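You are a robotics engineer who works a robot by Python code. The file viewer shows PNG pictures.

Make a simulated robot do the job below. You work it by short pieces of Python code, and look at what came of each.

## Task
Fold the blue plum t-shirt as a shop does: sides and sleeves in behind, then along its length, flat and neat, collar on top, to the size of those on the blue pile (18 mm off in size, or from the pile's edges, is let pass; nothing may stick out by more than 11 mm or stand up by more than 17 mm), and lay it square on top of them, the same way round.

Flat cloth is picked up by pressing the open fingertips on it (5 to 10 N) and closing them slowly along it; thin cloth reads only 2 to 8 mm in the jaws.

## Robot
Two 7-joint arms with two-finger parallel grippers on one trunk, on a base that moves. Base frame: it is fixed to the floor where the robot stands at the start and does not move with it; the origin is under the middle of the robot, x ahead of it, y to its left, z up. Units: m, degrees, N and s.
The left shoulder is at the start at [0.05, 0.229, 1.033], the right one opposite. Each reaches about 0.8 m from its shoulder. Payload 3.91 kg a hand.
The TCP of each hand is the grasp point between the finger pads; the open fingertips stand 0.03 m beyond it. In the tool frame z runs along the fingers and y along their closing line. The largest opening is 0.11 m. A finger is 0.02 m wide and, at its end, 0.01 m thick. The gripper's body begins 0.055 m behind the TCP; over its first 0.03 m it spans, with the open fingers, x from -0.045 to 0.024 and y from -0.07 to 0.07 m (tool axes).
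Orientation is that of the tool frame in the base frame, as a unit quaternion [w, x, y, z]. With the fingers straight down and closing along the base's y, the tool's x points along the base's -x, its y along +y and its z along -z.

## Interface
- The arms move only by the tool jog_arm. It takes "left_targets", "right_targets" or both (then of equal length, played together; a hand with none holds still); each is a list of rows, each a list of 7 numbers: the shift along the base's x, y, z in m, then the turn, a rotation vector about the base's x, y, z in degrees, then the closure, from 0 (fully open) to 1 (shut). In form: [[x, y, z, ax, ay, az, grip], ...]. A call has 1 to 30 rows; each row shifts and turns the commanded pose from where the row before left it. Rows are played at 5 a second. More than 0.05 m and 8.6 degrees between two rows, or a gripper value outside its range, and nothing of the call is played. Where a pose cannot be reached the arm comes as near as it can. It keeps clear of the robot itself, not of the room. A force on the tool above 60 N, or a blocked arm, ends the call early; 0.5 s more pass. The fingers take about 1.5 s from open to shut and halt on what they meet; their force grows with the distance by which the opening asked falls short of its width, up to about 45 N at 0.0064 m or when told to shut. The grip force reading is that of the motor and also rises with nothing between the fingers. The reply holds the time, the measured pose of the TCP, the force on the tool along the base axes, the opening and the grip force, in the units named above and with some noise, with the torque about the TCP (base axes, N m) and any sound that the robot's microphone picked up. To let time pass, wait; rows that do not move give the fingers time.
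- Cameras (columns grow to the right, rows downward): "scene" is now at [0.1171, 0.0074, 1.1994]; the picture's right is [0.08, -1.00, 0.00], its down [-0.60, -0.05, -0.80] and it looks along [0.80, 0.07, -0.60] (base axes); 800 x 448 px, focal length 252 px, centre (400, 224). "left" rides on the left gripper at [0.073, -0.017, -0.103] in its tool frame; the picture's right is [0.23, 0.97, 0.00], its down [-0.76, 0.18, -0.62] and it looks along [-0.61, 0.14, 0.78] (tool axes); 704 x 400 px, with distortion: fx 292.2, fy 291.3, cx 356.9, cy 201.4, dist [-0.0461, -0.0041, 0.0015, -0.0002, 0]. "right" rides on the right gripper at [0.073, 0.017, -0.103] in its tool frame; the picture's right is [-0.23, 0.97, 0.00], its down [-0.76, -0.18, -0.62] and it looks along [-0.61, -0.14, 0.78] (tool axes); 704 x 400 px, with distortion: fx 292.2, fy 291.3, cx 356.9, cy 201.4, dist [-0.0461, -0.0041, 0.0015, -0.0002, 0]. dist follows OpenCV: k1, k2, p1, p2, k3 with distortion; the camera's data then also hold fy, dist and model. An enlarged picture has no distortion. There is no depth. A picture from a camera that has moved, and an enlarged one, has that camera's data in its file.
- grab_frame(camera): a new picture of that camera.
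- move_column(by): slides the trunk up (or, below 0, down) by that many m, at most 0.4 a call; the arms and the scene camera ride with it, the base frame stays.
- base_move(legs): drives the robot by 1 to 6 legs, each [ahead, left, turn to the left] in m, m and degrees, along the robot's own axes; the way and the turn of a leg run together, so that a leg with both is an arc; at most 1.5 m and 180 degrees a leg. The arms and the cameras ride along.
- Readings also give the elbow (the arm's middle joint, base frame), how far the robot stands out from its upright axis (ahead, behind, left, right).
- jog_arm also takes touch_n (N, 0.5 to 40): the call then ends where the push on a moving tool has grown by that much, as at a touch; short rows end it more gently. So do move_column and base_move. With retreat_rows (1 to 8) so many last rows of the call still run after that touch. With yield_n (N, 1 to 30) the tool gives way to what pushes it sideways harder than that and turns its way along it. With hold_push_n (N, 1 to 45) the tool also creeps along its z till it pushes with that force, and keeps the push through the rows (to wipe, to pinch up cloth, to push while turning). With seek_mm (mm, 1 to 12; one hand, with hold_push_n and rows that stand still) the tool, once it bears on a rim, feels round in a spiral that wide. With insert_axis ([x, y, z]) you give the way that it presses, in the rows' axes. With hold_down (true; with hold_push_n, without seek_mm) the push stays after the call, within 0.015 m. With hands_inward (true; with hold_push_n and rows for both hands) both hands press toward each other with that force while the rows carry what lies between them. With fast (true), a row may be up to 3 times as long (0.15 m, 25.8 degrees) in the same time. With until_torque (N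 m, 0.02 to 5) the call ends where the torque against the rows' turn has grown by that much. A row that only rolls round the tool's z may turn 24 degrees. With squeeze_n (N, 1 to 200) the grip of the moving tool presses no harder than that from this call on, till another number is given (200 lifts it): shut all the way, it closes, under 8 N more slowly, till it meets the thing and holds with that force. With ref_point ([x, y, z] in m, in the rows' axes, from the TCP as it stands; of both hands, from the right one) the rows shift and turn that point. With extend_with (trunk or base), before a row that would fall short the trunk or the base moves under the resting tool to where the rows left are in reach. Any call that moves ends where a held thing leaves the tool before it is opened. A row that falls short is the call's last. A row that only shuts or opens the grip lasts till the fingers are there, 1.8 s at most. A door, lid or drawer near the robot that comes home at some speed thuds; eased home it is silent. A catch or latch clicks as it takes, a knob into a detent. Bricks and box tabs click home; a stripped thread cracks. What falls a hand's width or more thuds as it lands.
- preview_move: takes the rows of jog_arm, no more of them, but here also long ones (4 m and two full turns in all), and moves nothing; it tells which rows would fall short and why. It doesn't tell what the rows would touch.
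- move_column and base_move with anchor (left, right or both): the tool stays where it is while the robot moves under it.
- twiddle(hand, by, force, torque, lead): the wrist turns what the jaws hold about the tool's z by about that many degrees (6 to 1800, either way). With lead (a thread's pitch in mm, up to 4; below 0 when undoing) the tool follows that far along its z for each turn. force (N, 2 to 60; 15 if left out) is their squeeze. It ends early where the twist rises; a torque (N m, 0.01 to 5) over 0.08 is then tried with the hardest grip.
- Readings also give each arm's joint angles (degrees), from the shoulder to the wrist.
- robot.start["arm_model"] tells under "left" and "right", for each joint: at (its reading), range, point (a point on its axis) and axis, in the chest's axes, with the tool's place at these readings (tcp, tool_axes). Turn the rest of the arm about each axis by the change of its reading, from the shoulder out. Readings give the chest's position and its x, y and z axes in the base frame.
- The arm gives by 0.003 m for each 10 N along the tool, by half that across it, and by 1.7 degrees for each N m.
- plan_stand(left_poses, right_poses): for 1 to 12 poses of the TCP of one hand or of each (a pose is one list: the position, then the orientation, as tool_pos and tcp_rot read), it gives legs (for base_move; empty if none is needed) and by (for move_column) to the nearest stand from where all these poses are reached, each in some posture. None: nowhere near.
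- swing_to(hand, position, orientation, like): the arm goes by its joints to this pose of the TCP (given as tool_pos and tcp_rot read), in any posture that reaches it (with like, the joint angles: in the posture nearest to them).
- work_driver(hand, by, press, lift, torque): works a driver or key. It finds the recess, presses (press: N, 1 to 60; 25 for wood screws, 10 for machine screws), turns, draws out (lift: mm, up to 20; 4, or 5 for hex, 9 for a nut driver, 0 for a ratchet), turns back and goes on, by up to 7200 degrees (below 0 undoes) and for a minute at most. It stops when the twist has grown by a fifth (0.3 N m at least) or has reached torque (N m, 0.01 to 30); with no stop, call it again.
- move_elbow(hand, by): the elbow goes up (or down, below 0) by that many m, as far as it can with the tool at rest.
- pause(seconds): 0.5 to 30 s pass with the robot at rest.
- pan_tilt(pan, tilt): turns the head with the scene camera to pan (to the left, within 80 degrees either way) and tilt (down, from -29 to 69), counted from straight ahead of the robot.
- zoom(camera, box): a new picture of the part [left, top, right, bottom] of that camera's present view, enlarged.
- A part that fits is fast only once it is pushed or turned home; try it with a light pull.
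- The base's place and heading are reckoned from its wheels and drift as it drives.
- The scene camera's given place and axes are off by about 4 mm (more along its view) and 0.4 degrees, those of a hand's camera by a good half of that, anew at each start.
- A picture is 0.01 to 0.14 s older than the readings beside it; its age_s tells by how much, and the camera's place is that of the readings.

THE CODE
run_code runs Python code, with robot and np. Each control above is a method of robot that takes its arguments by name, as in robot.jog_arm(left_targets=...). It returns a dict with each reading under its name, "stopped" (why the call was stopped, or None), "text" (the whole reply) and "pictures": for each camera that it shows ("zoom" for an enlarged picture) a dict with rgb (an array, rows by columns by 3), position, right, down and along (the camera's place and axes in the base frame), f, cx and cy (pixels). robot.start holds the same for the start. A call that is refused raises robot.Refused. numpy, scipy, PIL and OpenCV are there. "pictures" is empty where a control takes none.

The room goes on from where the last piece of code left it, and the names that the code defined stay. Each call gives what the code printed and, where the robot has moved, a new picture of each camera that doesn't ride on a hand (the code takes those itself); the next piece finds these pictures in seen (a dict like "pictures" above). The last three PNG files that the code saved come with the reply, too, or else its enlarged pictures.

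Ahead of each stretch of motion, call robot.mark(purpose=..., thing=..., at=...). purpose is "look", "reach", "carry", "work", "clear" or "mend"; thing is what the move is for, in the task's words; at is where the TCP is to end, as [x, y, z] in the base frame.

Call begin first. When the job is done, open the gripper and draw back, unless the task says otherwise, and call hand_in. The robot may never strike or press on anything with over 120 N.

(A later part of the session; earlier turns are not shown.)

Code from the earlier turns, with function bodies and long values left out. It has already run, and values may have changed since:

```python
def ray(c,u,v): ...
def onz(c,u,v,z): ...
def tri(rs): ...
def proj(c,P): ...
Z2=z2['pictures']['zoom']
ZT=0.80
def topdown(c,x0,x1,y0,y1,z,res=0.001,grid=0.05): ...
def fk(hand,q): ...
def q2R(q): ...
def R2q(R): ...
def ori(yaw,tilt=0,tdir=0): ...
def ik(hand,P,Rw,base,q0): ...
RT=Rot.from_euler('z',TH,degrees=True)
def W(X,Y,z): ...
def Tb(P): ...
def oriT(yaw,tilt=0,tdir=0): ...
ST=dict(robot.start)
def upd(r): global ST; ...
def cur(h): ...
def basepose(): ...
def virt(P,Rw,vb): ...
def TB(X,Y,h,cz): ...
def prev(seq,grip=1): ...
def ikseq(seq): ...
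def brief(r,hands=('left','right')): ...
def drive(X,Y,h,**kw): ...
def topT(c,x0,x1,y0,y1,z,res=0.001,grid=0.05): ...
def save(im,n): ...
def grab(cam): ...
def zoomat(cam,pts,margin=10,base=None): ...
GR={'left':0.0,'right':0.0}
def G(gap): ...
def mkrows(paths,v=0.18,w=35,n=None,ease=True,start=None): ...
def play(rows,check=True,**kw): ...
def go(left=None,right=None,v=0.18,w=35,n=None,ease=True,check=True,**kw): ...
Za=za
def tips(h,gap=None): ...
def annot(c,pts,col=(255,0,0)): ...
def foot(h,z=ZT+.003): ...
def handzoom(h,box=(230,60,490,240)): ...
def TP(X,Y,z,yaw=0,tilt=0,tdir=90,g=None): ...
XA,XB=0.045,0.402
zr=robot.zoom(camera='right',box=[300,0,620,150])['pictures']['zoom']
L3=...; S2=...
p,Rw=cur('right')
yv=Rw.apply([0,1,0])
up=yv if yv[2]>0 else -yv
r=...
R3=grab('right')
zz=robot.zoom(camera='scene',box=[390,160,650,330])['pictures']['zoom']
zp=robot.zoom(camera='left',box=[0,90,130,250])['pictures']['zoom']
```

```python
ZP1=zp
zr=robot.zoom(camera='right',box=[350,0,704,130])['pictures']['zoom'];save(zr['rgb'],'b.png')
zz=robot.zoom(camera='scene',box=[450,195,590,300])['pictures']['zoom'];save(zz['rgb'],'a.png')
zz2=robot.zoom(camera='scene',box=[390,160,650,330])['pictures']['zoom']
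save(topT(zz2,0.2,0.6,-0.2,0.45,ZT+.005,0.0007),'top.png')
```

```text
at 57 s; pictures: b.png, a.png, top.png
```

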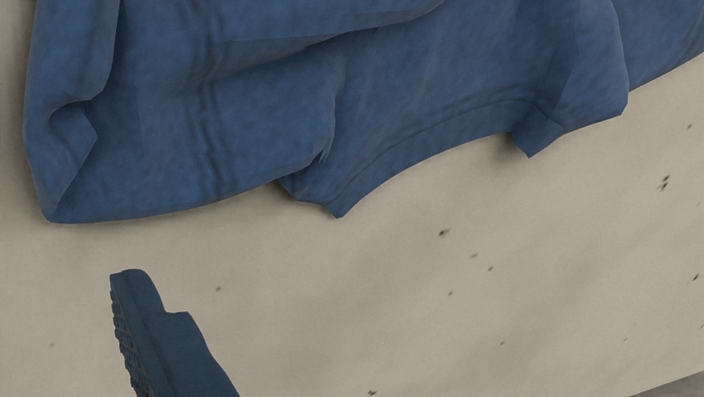

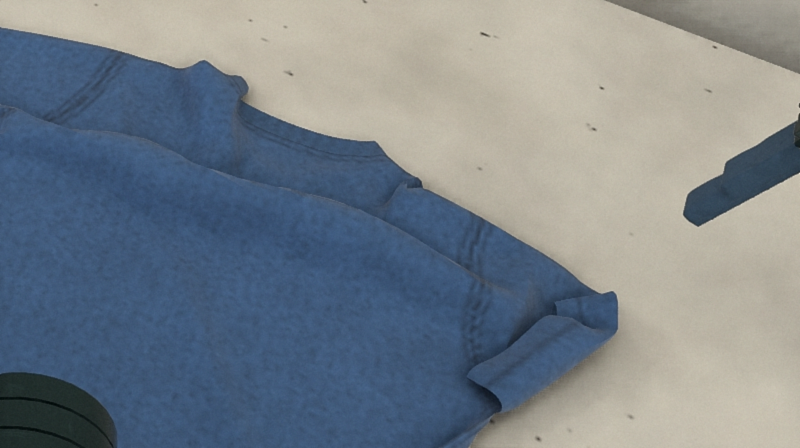

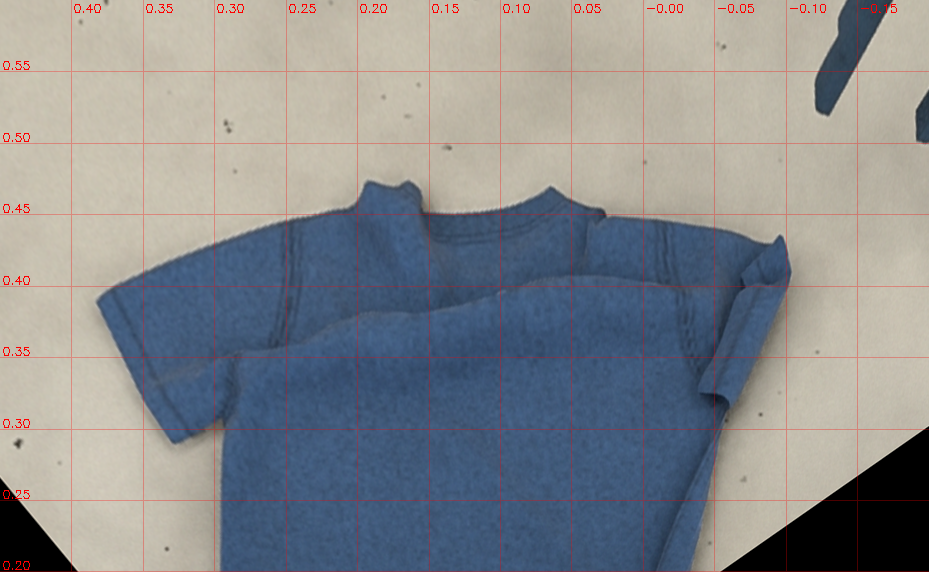

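```python
robot.mark(purpose='mend',thing='blue plum t-shirt: draw the collar out flat',at=[float(v) for v in W(.49,.105,.835)])
gg=G(0.03)
r=go(right=[TP(.43,.03,.88,0,15,0,gg),TP(.431,.105,.822,0,18,0,gg)],v=0.14)
print(ST['right_elbow'])
R3=grab('right');save(annot(R3,tips('right')+foot('right')),'lr.png')
```

```text
t 60.2 stopped: None
  left T [0.0442 0.0149 0.8479] F [0.4, 0.3, -0.4] gap 0.0037 gf 45.0 q [77.8, -9.7, -122.8, 98.9, -94.7, 34.3, -115.5]
  right T [0.4216 0.1055 0.851 ] F [0.5, 0.0, 0.4] gap 0.0312 gf 0.1 q [33.3, 41.0, -39.8, 85.9, -146.0, 84.8, -111.0]
[0.6899, -0.1509, 1.037]
at 60 s; pictures: scene, lr.png
```

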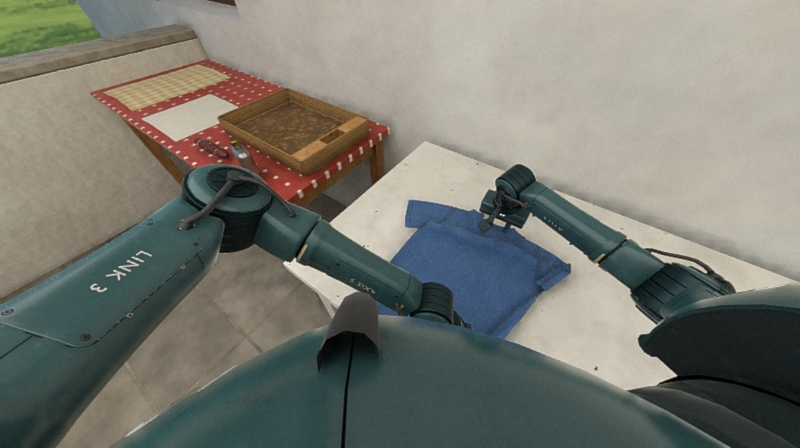

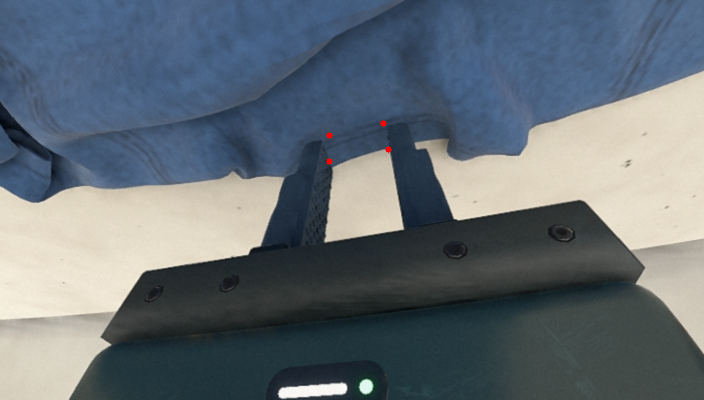

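```python
r=go(right=[TP(.431,.105,.800,0,18,0,gg)],v=0.025,ease=False,touch_n=2)
z=cur('right')[0][2]
p,Rw=cur('right')
r=go(right=[(p+RT.apply([0.072,0.003,0]),Rw,gg)],v=0.04,hold_push_n=3.5)
R3=grab('right');save(R3['rgb'],'lr.png')
zz2=robot.zoom(camera='scene',box=[390,160,650,330])['pictures']['zoom'];save(zz2['rgb'],'a.png')
```

```text
t 61.8 stopped: stopped in row 5 (right hand): the force on the tool changed by as much as was asked; the commanded pose now lies on the row's line, as far along as the tool got
  left T [0.0441 0.0149 0.8478] F [0.4, 0.4, -0.3] gap 0.0037 gf 44.7 q [77.8, -9.7, -122.8, 98.8, -94.7, 34.2, -115.5]
  right T [0.4209 0.1052 0.836 ] F [0.3, 0.4, 1.5] gap 0.0293 gf 0.0 q [32.0, 39.5, -39.4, 84.1, -148.1, 83.4, -110.9]
t 64.7 stopped: None
  left T [0.0442 0.015  0.8479] F [0.5, 0.2, -0.4] gap 0.0037 gf 45.2 q [77.8, -9.7, -122.8, 98.9, -94.7, 34.2, -115.5]
  right T [0.4939 0.1079 0.8361] F [0.1, 0.0, 0.4] gap 0.0293 gf 0.1 q [41.5, 36.1, -40.2, 64.5, -145.5, 76.5, -122.1]
at 65 s; pictures: scene, lr.png, a.png
```

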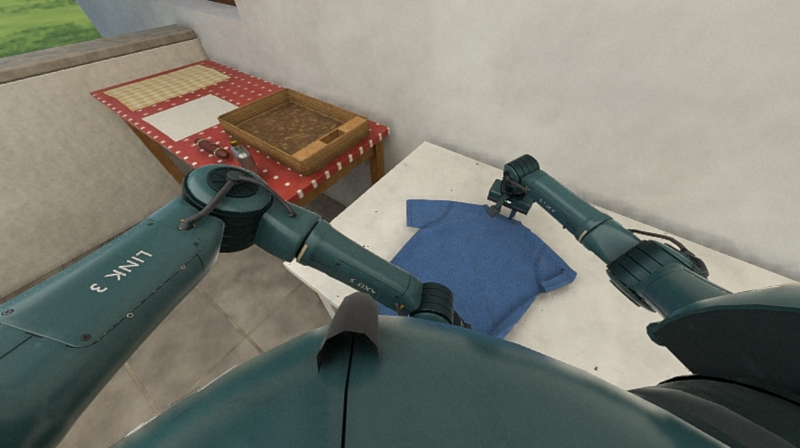

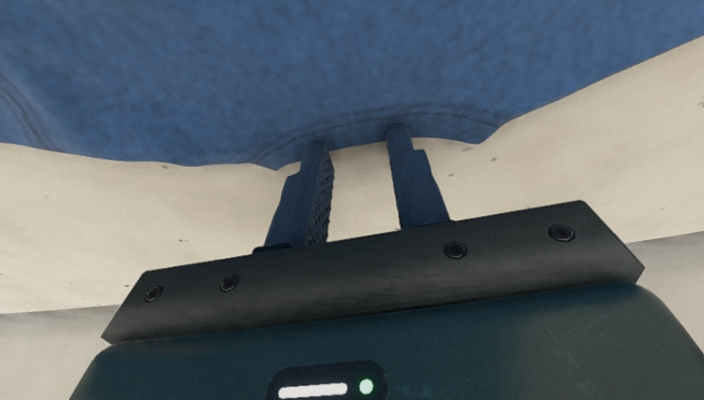

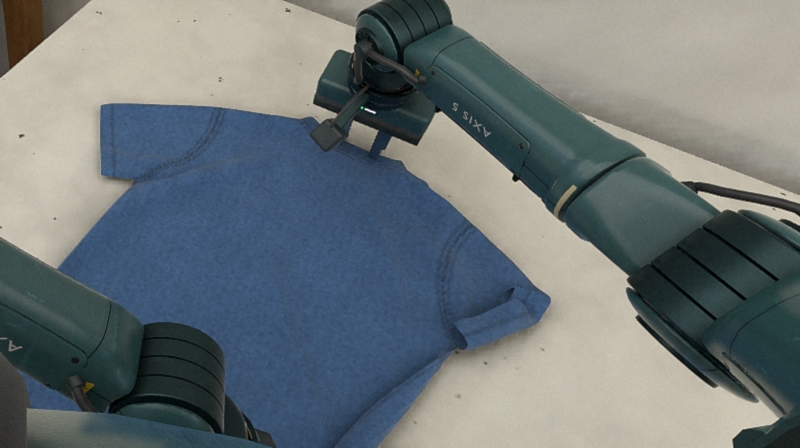

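```python
save(topT(zz2,0.2,0.6,-0.2,0.45,ZT+.005,0.0007),'top.png')
robot.mark(purpose='mend',thing='blue plum t-shirt: wipe the turned cuff flat',at=[float(v) for v in W(.335,-.13,.838)])
gg=G(0.035)
r=go(right=[TP(.48,.09,.85,5,12,0,gg),TP(.385,-.015,.835,60,0,0,gg)],v=0.14,w=40)
R3=grab('right');save(annot(R3,tips('right')+foot('right')),'lr.png')
save(topT(R3,0.25,0.5,-0.18,0.1,ZT+.006,0.0004,0.02),'a.png')
```

```text
t 67.4 stopped: None
  left T [0.0441 0.0149 0.8475] F [0.6, 0.2, -0.5] gap 0.0037 gf 44.5 q [77.7, -9.7, -122.8, 98.8, -94.7, 34.2, -115.5]
  right T [ 0.3847 -0.0156  0.8641] F [0.4, 0.2, 0.0] gap 0.0352 gf 0.1 q [35.8, 68.3, -54.6, 96.5, -110.0, 76.2, -172.3]
at 67 s; pictures: scene, top.png, lr.png, a.png
```

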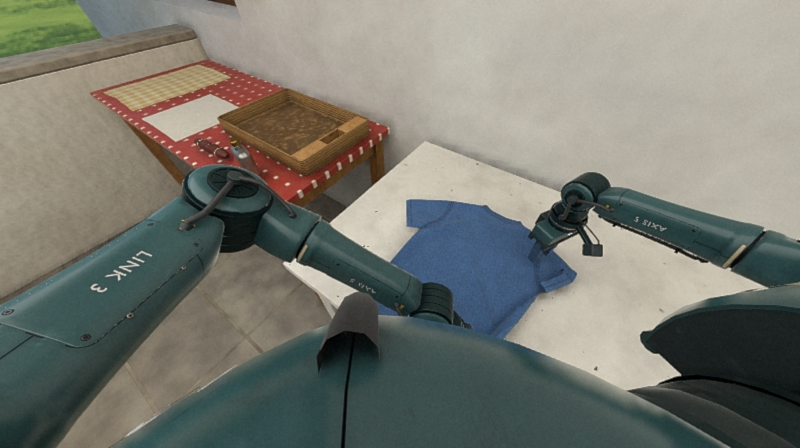

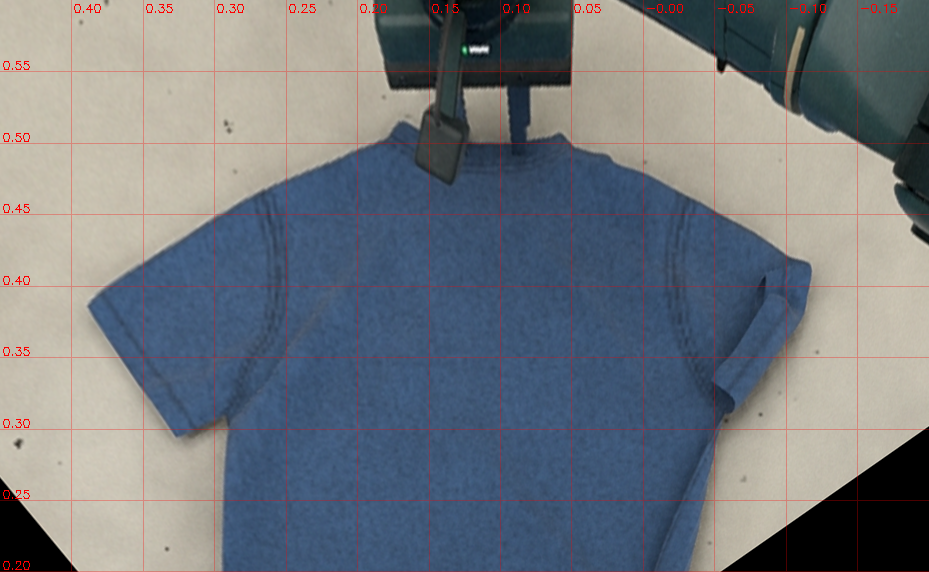

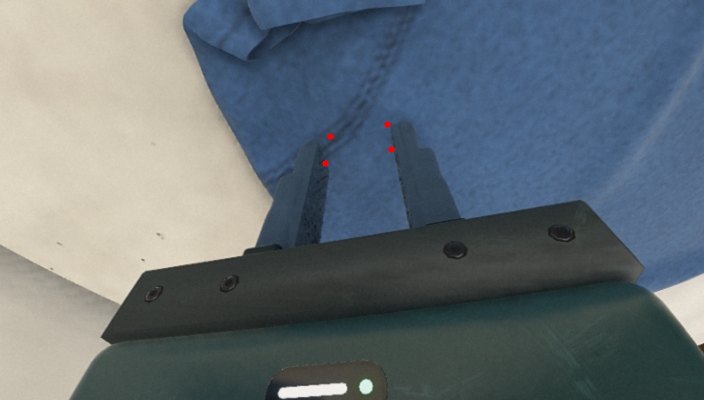

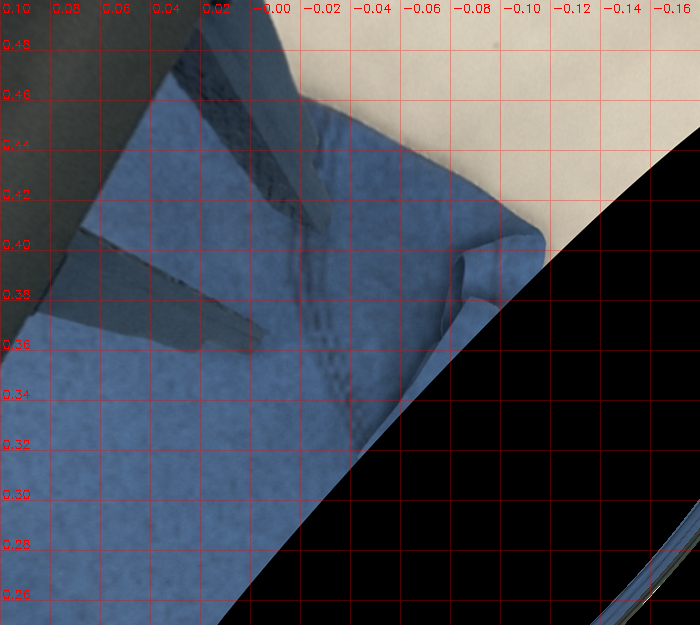

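```python
r=go(right=[TP(.386,-.038,.8082,55,0,0,gg),TP(.355,-.092,.8078,55,0,0,gg),TP(.325,-.145,.8075,55,0,0,gg),TP(.32,-.155,.84,50,0,0,gg)],v=0.05)
if r:
  R3=grab('right');save(R3['rgb'],'lr.png')
  zz2=robot.zoom(camera='scene',box=[390,160,650,330])['pictures']['zoom'];save(zz2['rgb'],'a.png')
```

```text
t 72.4 stopped: None
  left T [0.0442 0.015  0.8479] F [0.5, 0.2, -0.4] gap 0.0037 gf 44.8 q [77.8, -9.7, -122.8, 98.9, -94.7, 34.3, -115.5]
  right T [ 0.3203 -0.154   0.8708] F [0.2, 0.0, 0.2] gap 0.0352 gf 0.0 q [18.5, 98.2, -60.2, 114.7, -101.2, 49.0, -163.9]
at 72 s; pictures: scene, lr.png, a.png
```

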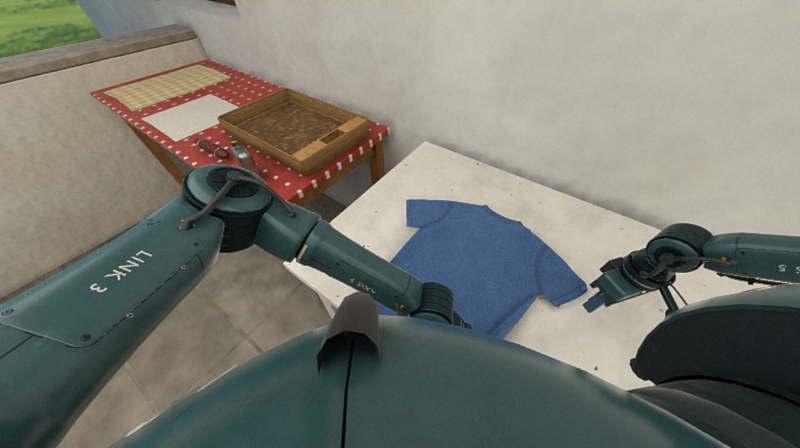

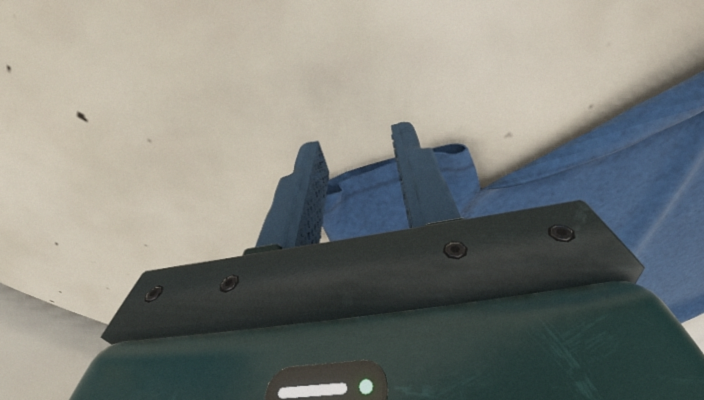

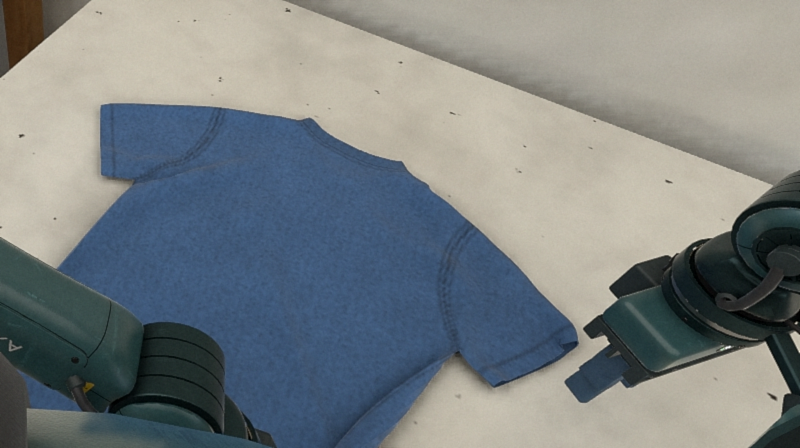

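```python
for n,(a_,b_) in dict(neck=((450,322),(160,96)),plumfar=((393,144),(197,248)),plumnear=((283,150),(240,282)),farL_top=((127,98),(305,366)),botfarL=((95,150),(352,358)),botnearL=((258,331),(283,170)),botneck=((392,349),(232,124))).items():
    p,e=tri([ray(Z2,*a_),ray(ZP1,*b_)]);print(n,Tb(p),np.round(e,4))
save(topT(Z2,0.22,0.58,-0.8,-0.45,0.833,0.0004,0.02),'a.png')
save(topT(Za,0.38,0.62,-0.16,0.19,0.805,0.0004,0.02),'b.png')
zz3=robot.zoom(camera='scene',box=[350,170,620,340])['pictures']['zoom']
save(topT(zz3,0.0,0.56,-0.2,0.45,ZT+.005,0.0007),'top.png')
```

```text
neck [ 0.2568 -0.5524  0.8314] [0.0007 0.0007]
plumfar [ 0.42   -0.6265  0.8437] [0.0012 0.0012]
plumnear [ 0.4195 -0.5661  0.8412] [0.0001 0.0001]
farL_top [ 0.4761 -0.5078  0.8446] [0.0023 0.0023]
botfarL [ 0.4768 -0.4985  0.8152] [0.0021 0.0021]
botnearL [ 0.2928 -0.4947  0.8046] [0.001 0.001]
botneck [ 0.2844 -0.5569  0.8019] [0.0029 0.0029]
at 72 s; pictures: a.png, b.png, top.png
```

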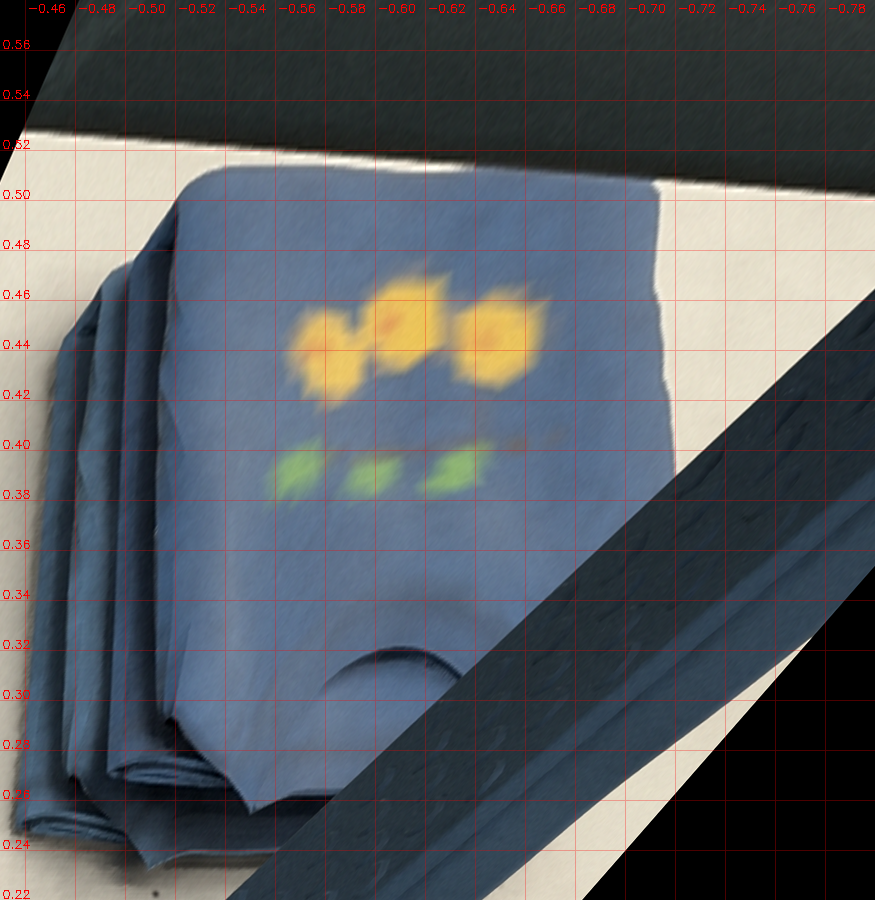

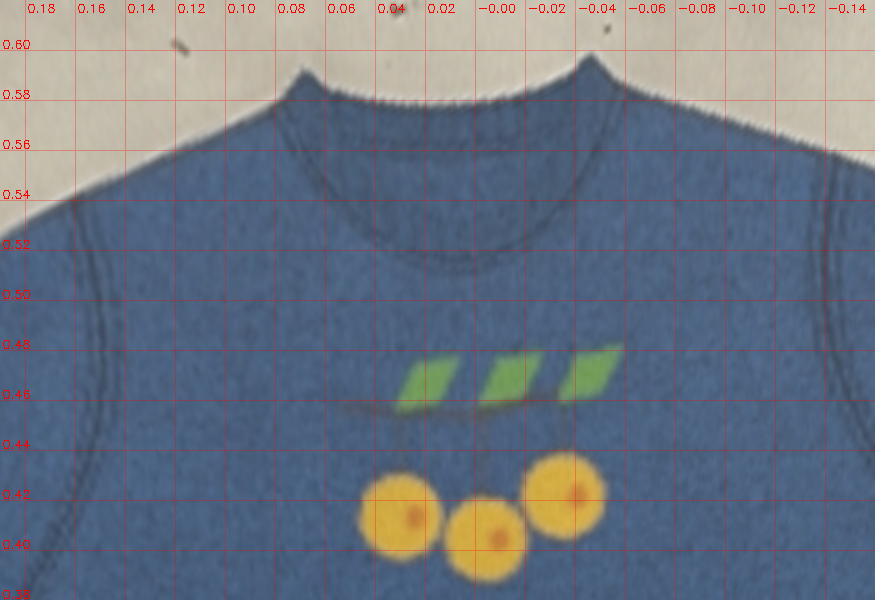

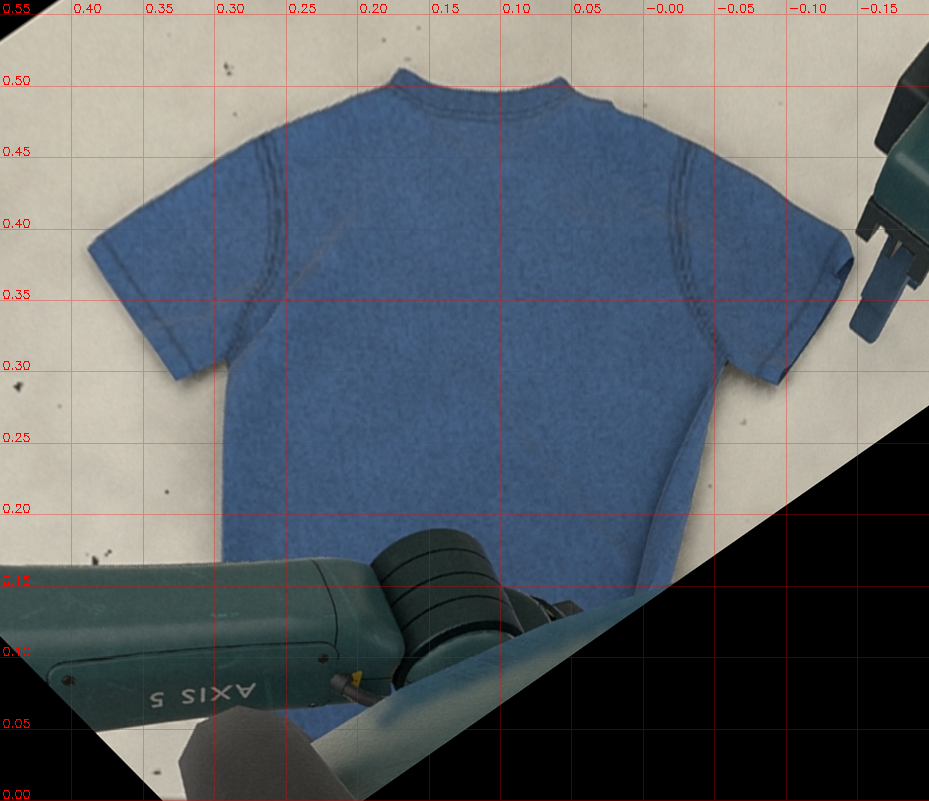

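```python
robot.mark(purpose='reach',thing='blue plum t-shirt: right-hand cuff',at=[float(v) for v in W(.378,-.118,.837)])
gg=G(0.042)
r=go(right=[TP(.374,-.118,.832,0,0,0,gg)],v=0.12,w=40)
R3=grab('right');save(annot(R3,tips('right')+foot('right',0.806)),'lr.png')
save(topT(R3,0.25,0.5,-0.2,0.05,ZT+.006,0.0004,0.02),'a.png')
```

```text
t 74.5 stopped: None
  left T [0.0442 0.015  0.8479] F [0.4, 0.4, -0.4] gap 0.0037 gf 45.1 q [77.8, -9.7, -122.8, 98.9, -94.7, 34.3, -115.5]
  right T [ 0.3741 -0.1187  0.862 ] F [0.3, 0.2, 0.0] gap 0.0413 gf 0.1 q [22.8, 86.1, -53.7, 102.1, -100.8, 61.0, -119.5]
at 74 s; pictures: scene, lr.png, a.png
```

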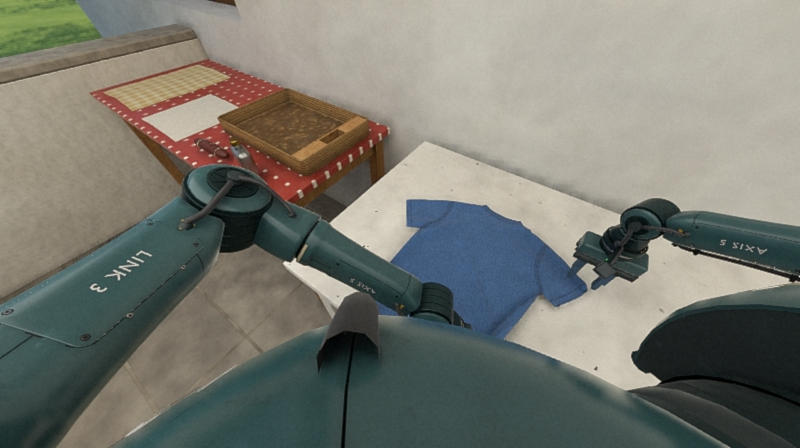

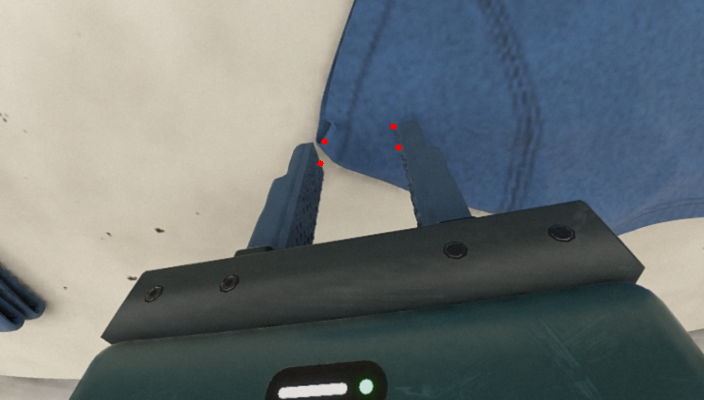

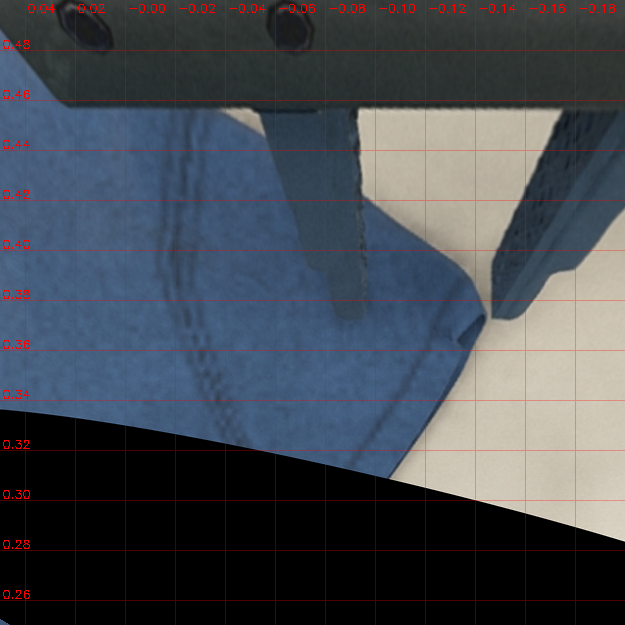

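```python
save(handzoom('right',(260,80,440,200))['rgb'],'b.png')
def pinch(spec,push=6.5,nclose=8,npress=4):
    """spec: hand -> shift (table frame) made while closing"""
    rows={}
    for h,d in spec.items():
        d=RT.apply(d)/nclose;g0=GR[h]
        rows[h+'_targets']=[[0,0,0,0,0,0,g0]]*npress+[[float(d[0]),float(d[1]),float(d[2]),0,0,0,float(x)] for x in np.linspace(g0,1,nclose+1)[1:]]+[[0,0,0,0,0,0,1.0]]
    return play(rows,check=False,hold_push_n=push)
r=go(right=[TP(.376,-.1135,.816,0,0,0,gg),TP(.376,-.1135,.800,0,0,0,gg)],v=0.03,ease=False,touch_n=2)
robot.mark(purpose='work',thing='blue plum t-shirt: fold the first side and sleeve in',at=[float(v) for v in W(.376,.13,.85)])
r=pinch({'right':[0,0.019,0]})
save(handzoom('right')['rgb'],'a.png')
```

```text
t 76.5 stopped: stopped in row 6 (right hand): the force on the tool changed by as much as was asked; the commanded pose now lies on the row's line, as far along as the tool got
  left T [0.044  0.015  0.8478] F [0.5, 0.3, -0.3] gap 0.0037 gf 44.7 q [77.8, -9.7, -122.8, 98.8, -94.7, 34.3, -115.5]
  right T [ 0.3757 -0.1134  0.8338] F [0.9, -0.2, 1.9] gap 0.0413 gf 0.1 q [21.8, 81.9, -54.6, 98.9, -104.6, 59.5, -118.8]
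t 79.4 stopped: None
  left T [0.044  0.015  0.8479] F [0.4, 0.2, -0.2] gap 0.0037 gf 44.6 q [77.8, -9.7, -122.8, 98.9, -94.7, 34.3, -115.5]
  right T [ 0.3757 -0.0945  0.8336] F [0.4, -1.3, 5.2] gap 0.003 gf 45.4 q [23.5, 78.9, -53.9, 98.6, -106.8, 62.6, -116.8]
at 79 s; pictures: scene, b.png, a.png
```

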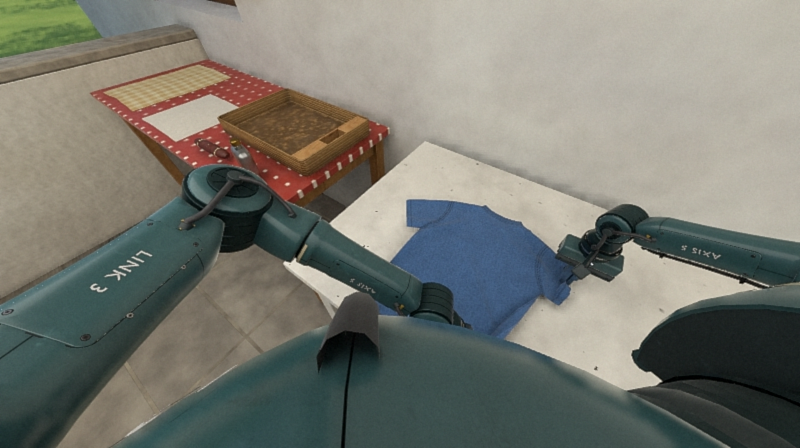

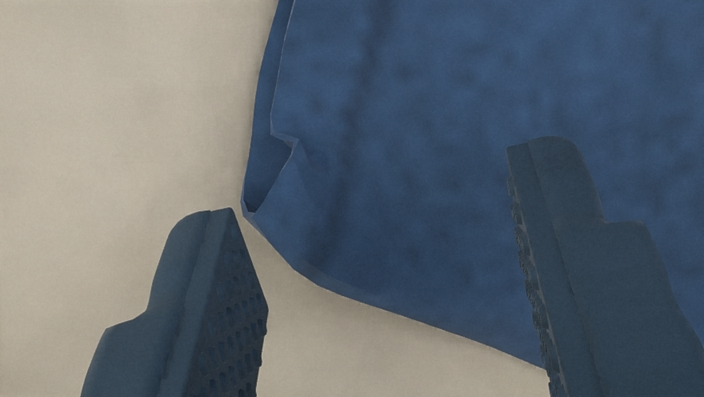

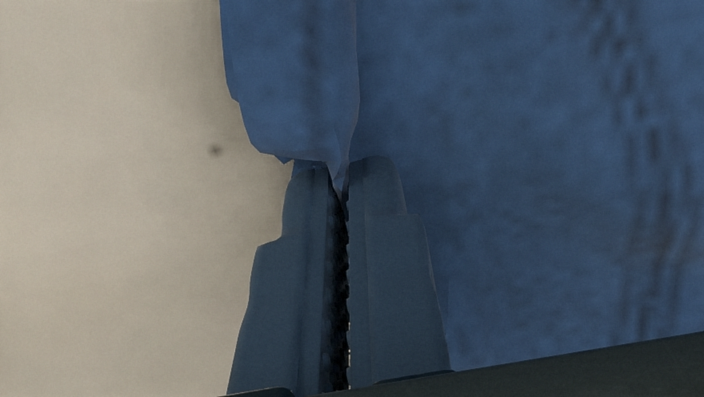

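```python
YF=0.018
def arc(y0,y1,h,z0,z1,fr):
    a=np.pi*fr;return (y0+y1)/2-(y1-y0)/2*np.cos(a), z0+(z1-z0)*fr+h*np.sin(a)
lw=[];rw=[]
for fr in (0.2,0.4,0.6,0.8,0.95):
    y,z=arc(-0.094,0.128,0.075,0.804,0.812,fr);rw.append(TP(.376,y,z,0,-20*fr,90))
    y,z=arc(0.0,0.036,0.016,0.822,0.815,fr);lw.append(TP(.044,y,z,0,-30*(1-fr)-5*fr,90))
r=go(left=lw,right=rw,v=0.09)
if r:
  L3=grab('left');R3=grab('right');save(np.vstack([L3['rgb'],R3['rgb']]),'lr.png')
  zz3=robot.zoom(camera='scene',box=[350,170,620,340])['pictures']['zoom'];save(zz3['rgb'],'a.png')
```

```text
t 83.9 stopped: None
  left T [0.0448 0.0389 0.8476] F [-0.2, 0.2, 0.1] gap 0.0036 gf 45.1 q [74.5, -15.0, -117.1, 97.7, -107.3, 63.9, -104.1]
  right T [0.3757 0.1363 0.849 ] F [0.0, -0.3, 0.0] gap 0.0029 gf 45.0 q [53.6, 31.2, -62.7, 65.5, -126.3, 100.5, -108.3]
at 84 s; pictures: scene, lr.png, a.png
```

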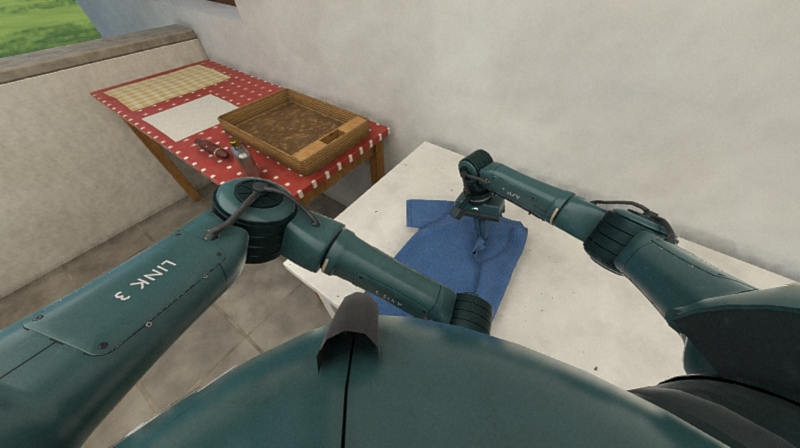

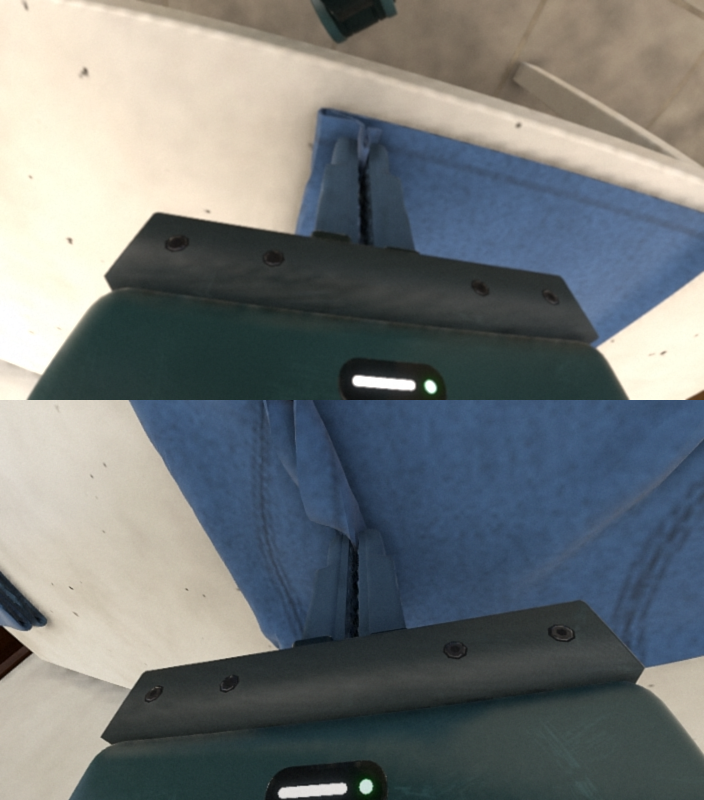

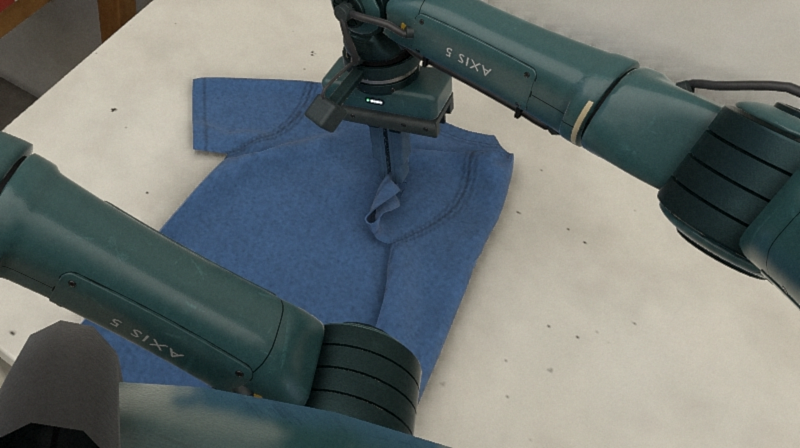

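```python
save(topT(zz3,0.0,0.56,-0.1,0.45,ZT+.005,0.0007,0.02),'top.png')
zl=handzoom('left',(270,80,450,220));save(zl['rgb'],'a.png')
save(topT(L3,-0.02,0.2,-0.06,0.32,ZT+.005,0.0005,0.02),'b.png')
```

```text
at 84 s; pictures: top.png, a.png, b.png
```

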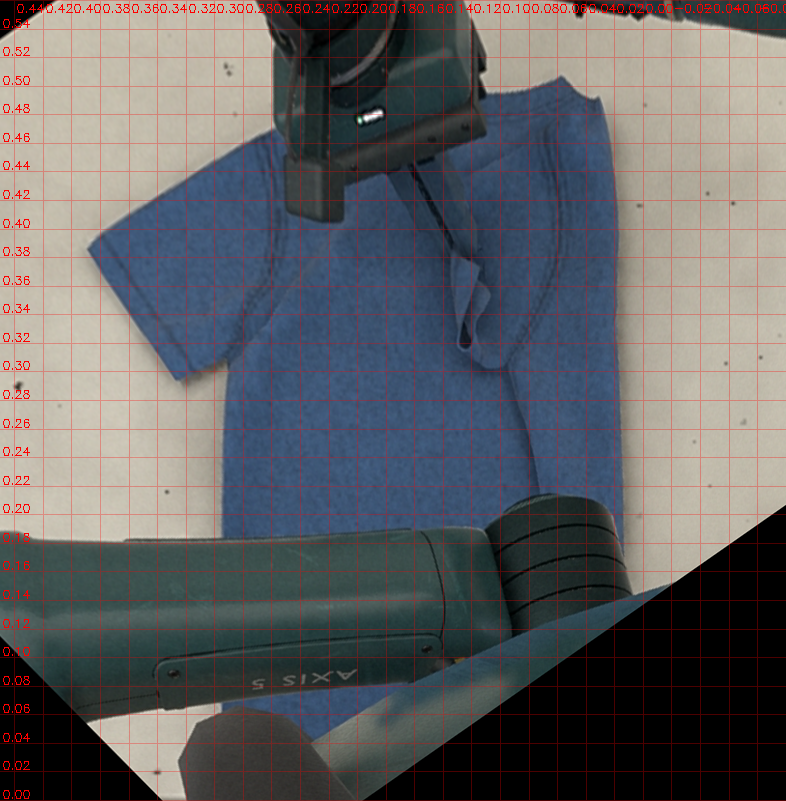

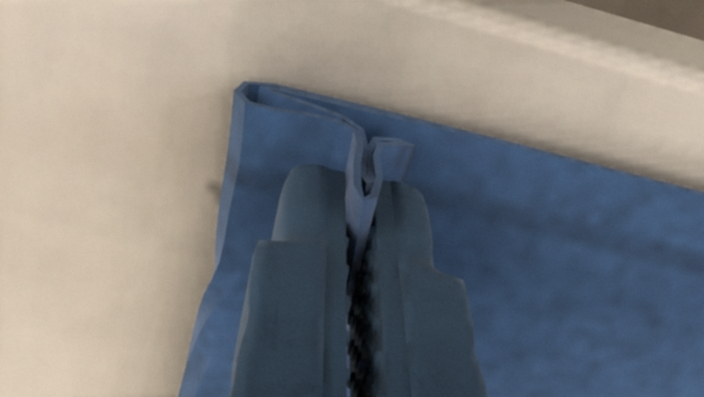

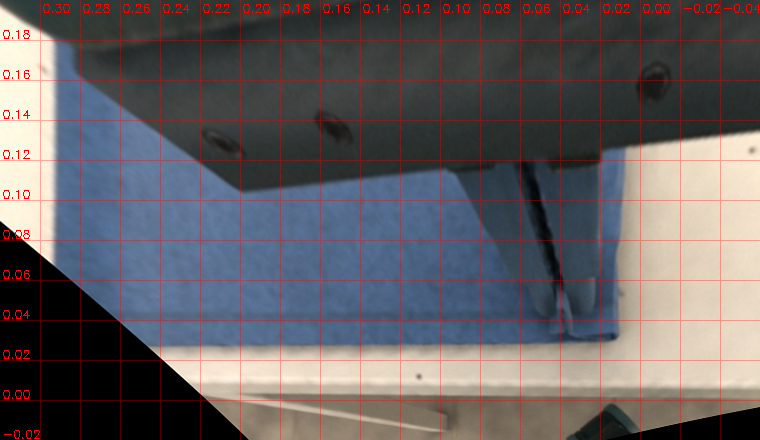

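```python
r=go(left=[TP(.044,.037,.8155,0,0),TP(.044,.037,.803,0,0)],right=[TP(.378,.126,.816,0,0),TP(.378,.126,.8135,0,0)],v=0.02,w=20,ease=False,touch_n=1.5)
print(ST['left_force'],ST['right_force'])
save(np.vstack([handzoom('left',(270,80,450,200))['rgb'],handzoom('right',(270,60,450,180))['rgb']]),'a.png')
```

```text
t 86.6 stopped: stopped in row 8 (left hand): the force on the tool changed by as much as was asked; the commanded pose now lies on the row's line, as far along as the tool got
  left T [0.0432 0.0369 0.8384] F [-0.1, 0.3, 1.0] gap 0.0036 gf 45.1 q [71.6, -16.5, -116.9, 96.1, -110.3, 68.7, -102.8]
  right T [0.3777 0.1257 0.8451] F [0.1, -0.2, 0.9] gap 0.0029 gf 45.0 q [45.2, 42.5, -55.1, 79.3, -120.8, 85.7, -109.0]
[-0.1, 0.3, 1.0] [0.1, -0.2, 0.9]
at 87 s; pictures: scene, a.png
```

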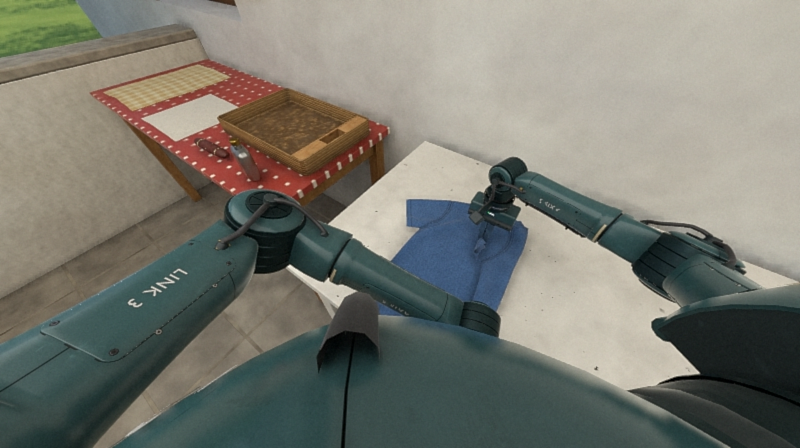

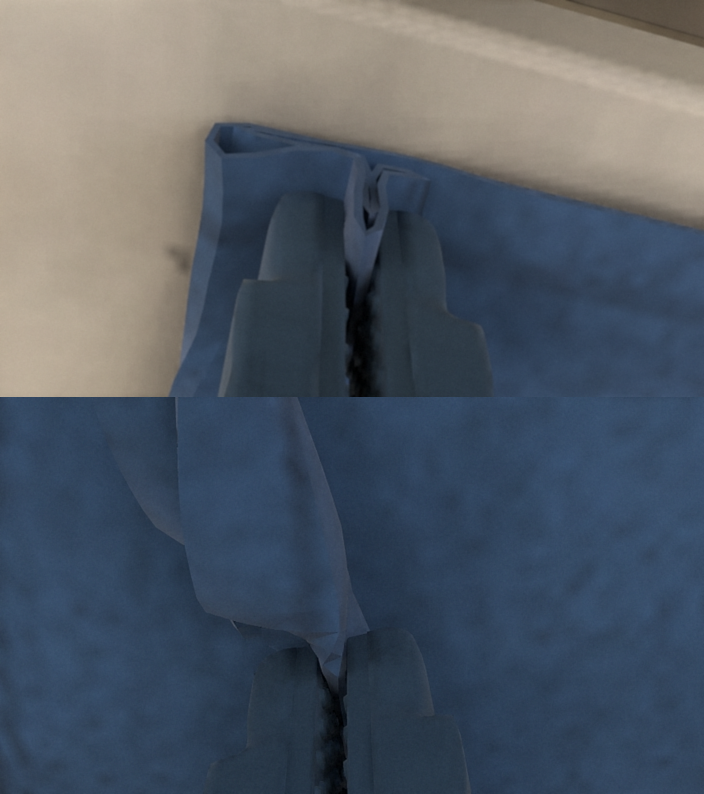

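```python
pl,Rl=cur('left');pr,Rr=cur('right')
lw=[(pl+RT.apply([0,0.002,-0.0006]),Rl,G(0.008)),(pl+RT.apply([0,0.0145,-0.0008]),Rl,G(0.032)),(pl+RT.apply([0,0.027,-0.0008]),Rl,G(0.058))]
rw=[(pr+RT.apply([0,0.004,0.0005]),Rr,G(0.012)),(pr+RT.apply([-0.006,0.03,0]),Rr,G(0.03)),(pr+RT.apply([-0.016,0.07,-0.002]),Rr,G(0.03))]
r=go(left=lw,right=rw,v=0.03,ease=False)
save(np.vstack([handzoom('left',(250,70,470,200))['rgb'],handzoom('right',(200,0,470,180))['rgb']]),'a.png')
zz3=robot.zoom(camera='scene',box=[420,180,560,290])['pictures']['zoom'];save(zz3['rgb'],'b.png')
```

```text
t 89.3 stopped: None
  left T [0.0436 0.0647 0.8374] F [-0.5, -0.4, 1.0] gap 0.0582 gf 0.0 q [71.7, -11.4, -116.0, 98.5, -111.4, 68.9, -105.5]
  right T [0.3623 0.197  0.8433] F [0.5, -0.1, 0.3] gap 0.0295 gf 0.1 q [50.9, 30.7, -58.2, 69.0, -123.5, 86.6, -107.2]
at 90 s; pictures: scene, a.png, b.png
```

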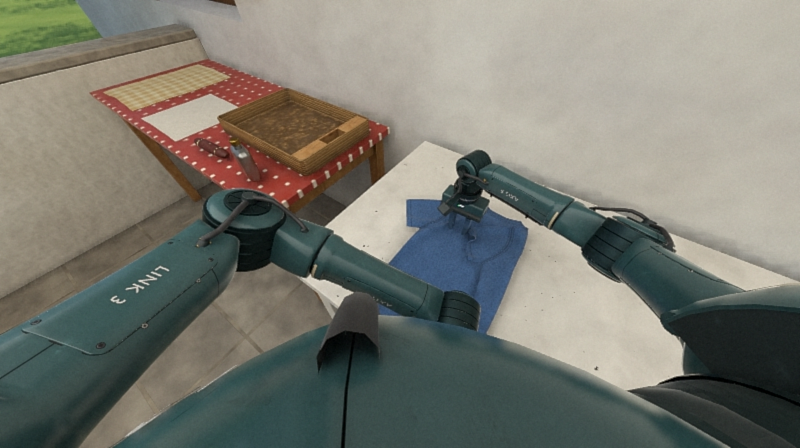

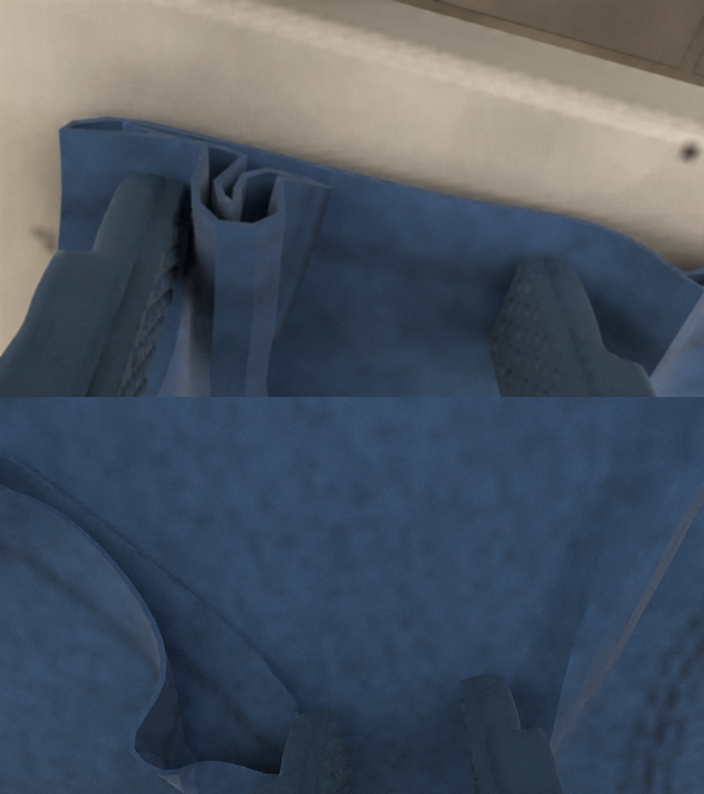

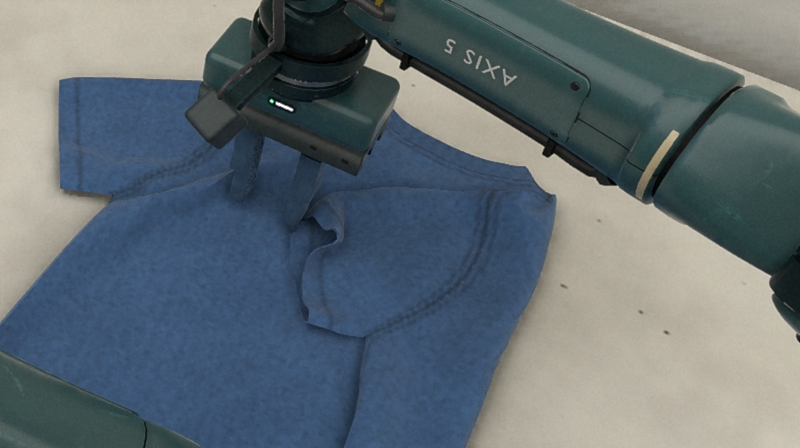

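```python
L3=grab('left');R3=grab('right');save(np.vstack([L3['rgb'],R3['rgb']]),'lr.png')
save(handzoom('left',(380,100,704,330))['rgb'],'a.png')
save(topT(L3,-0.02,0.2,-0.06,0.32,ZT+.005,0.0005,0.02),'b.png')
```

```text
at 90 s; pictures: lr.png, a.png, b.png
```

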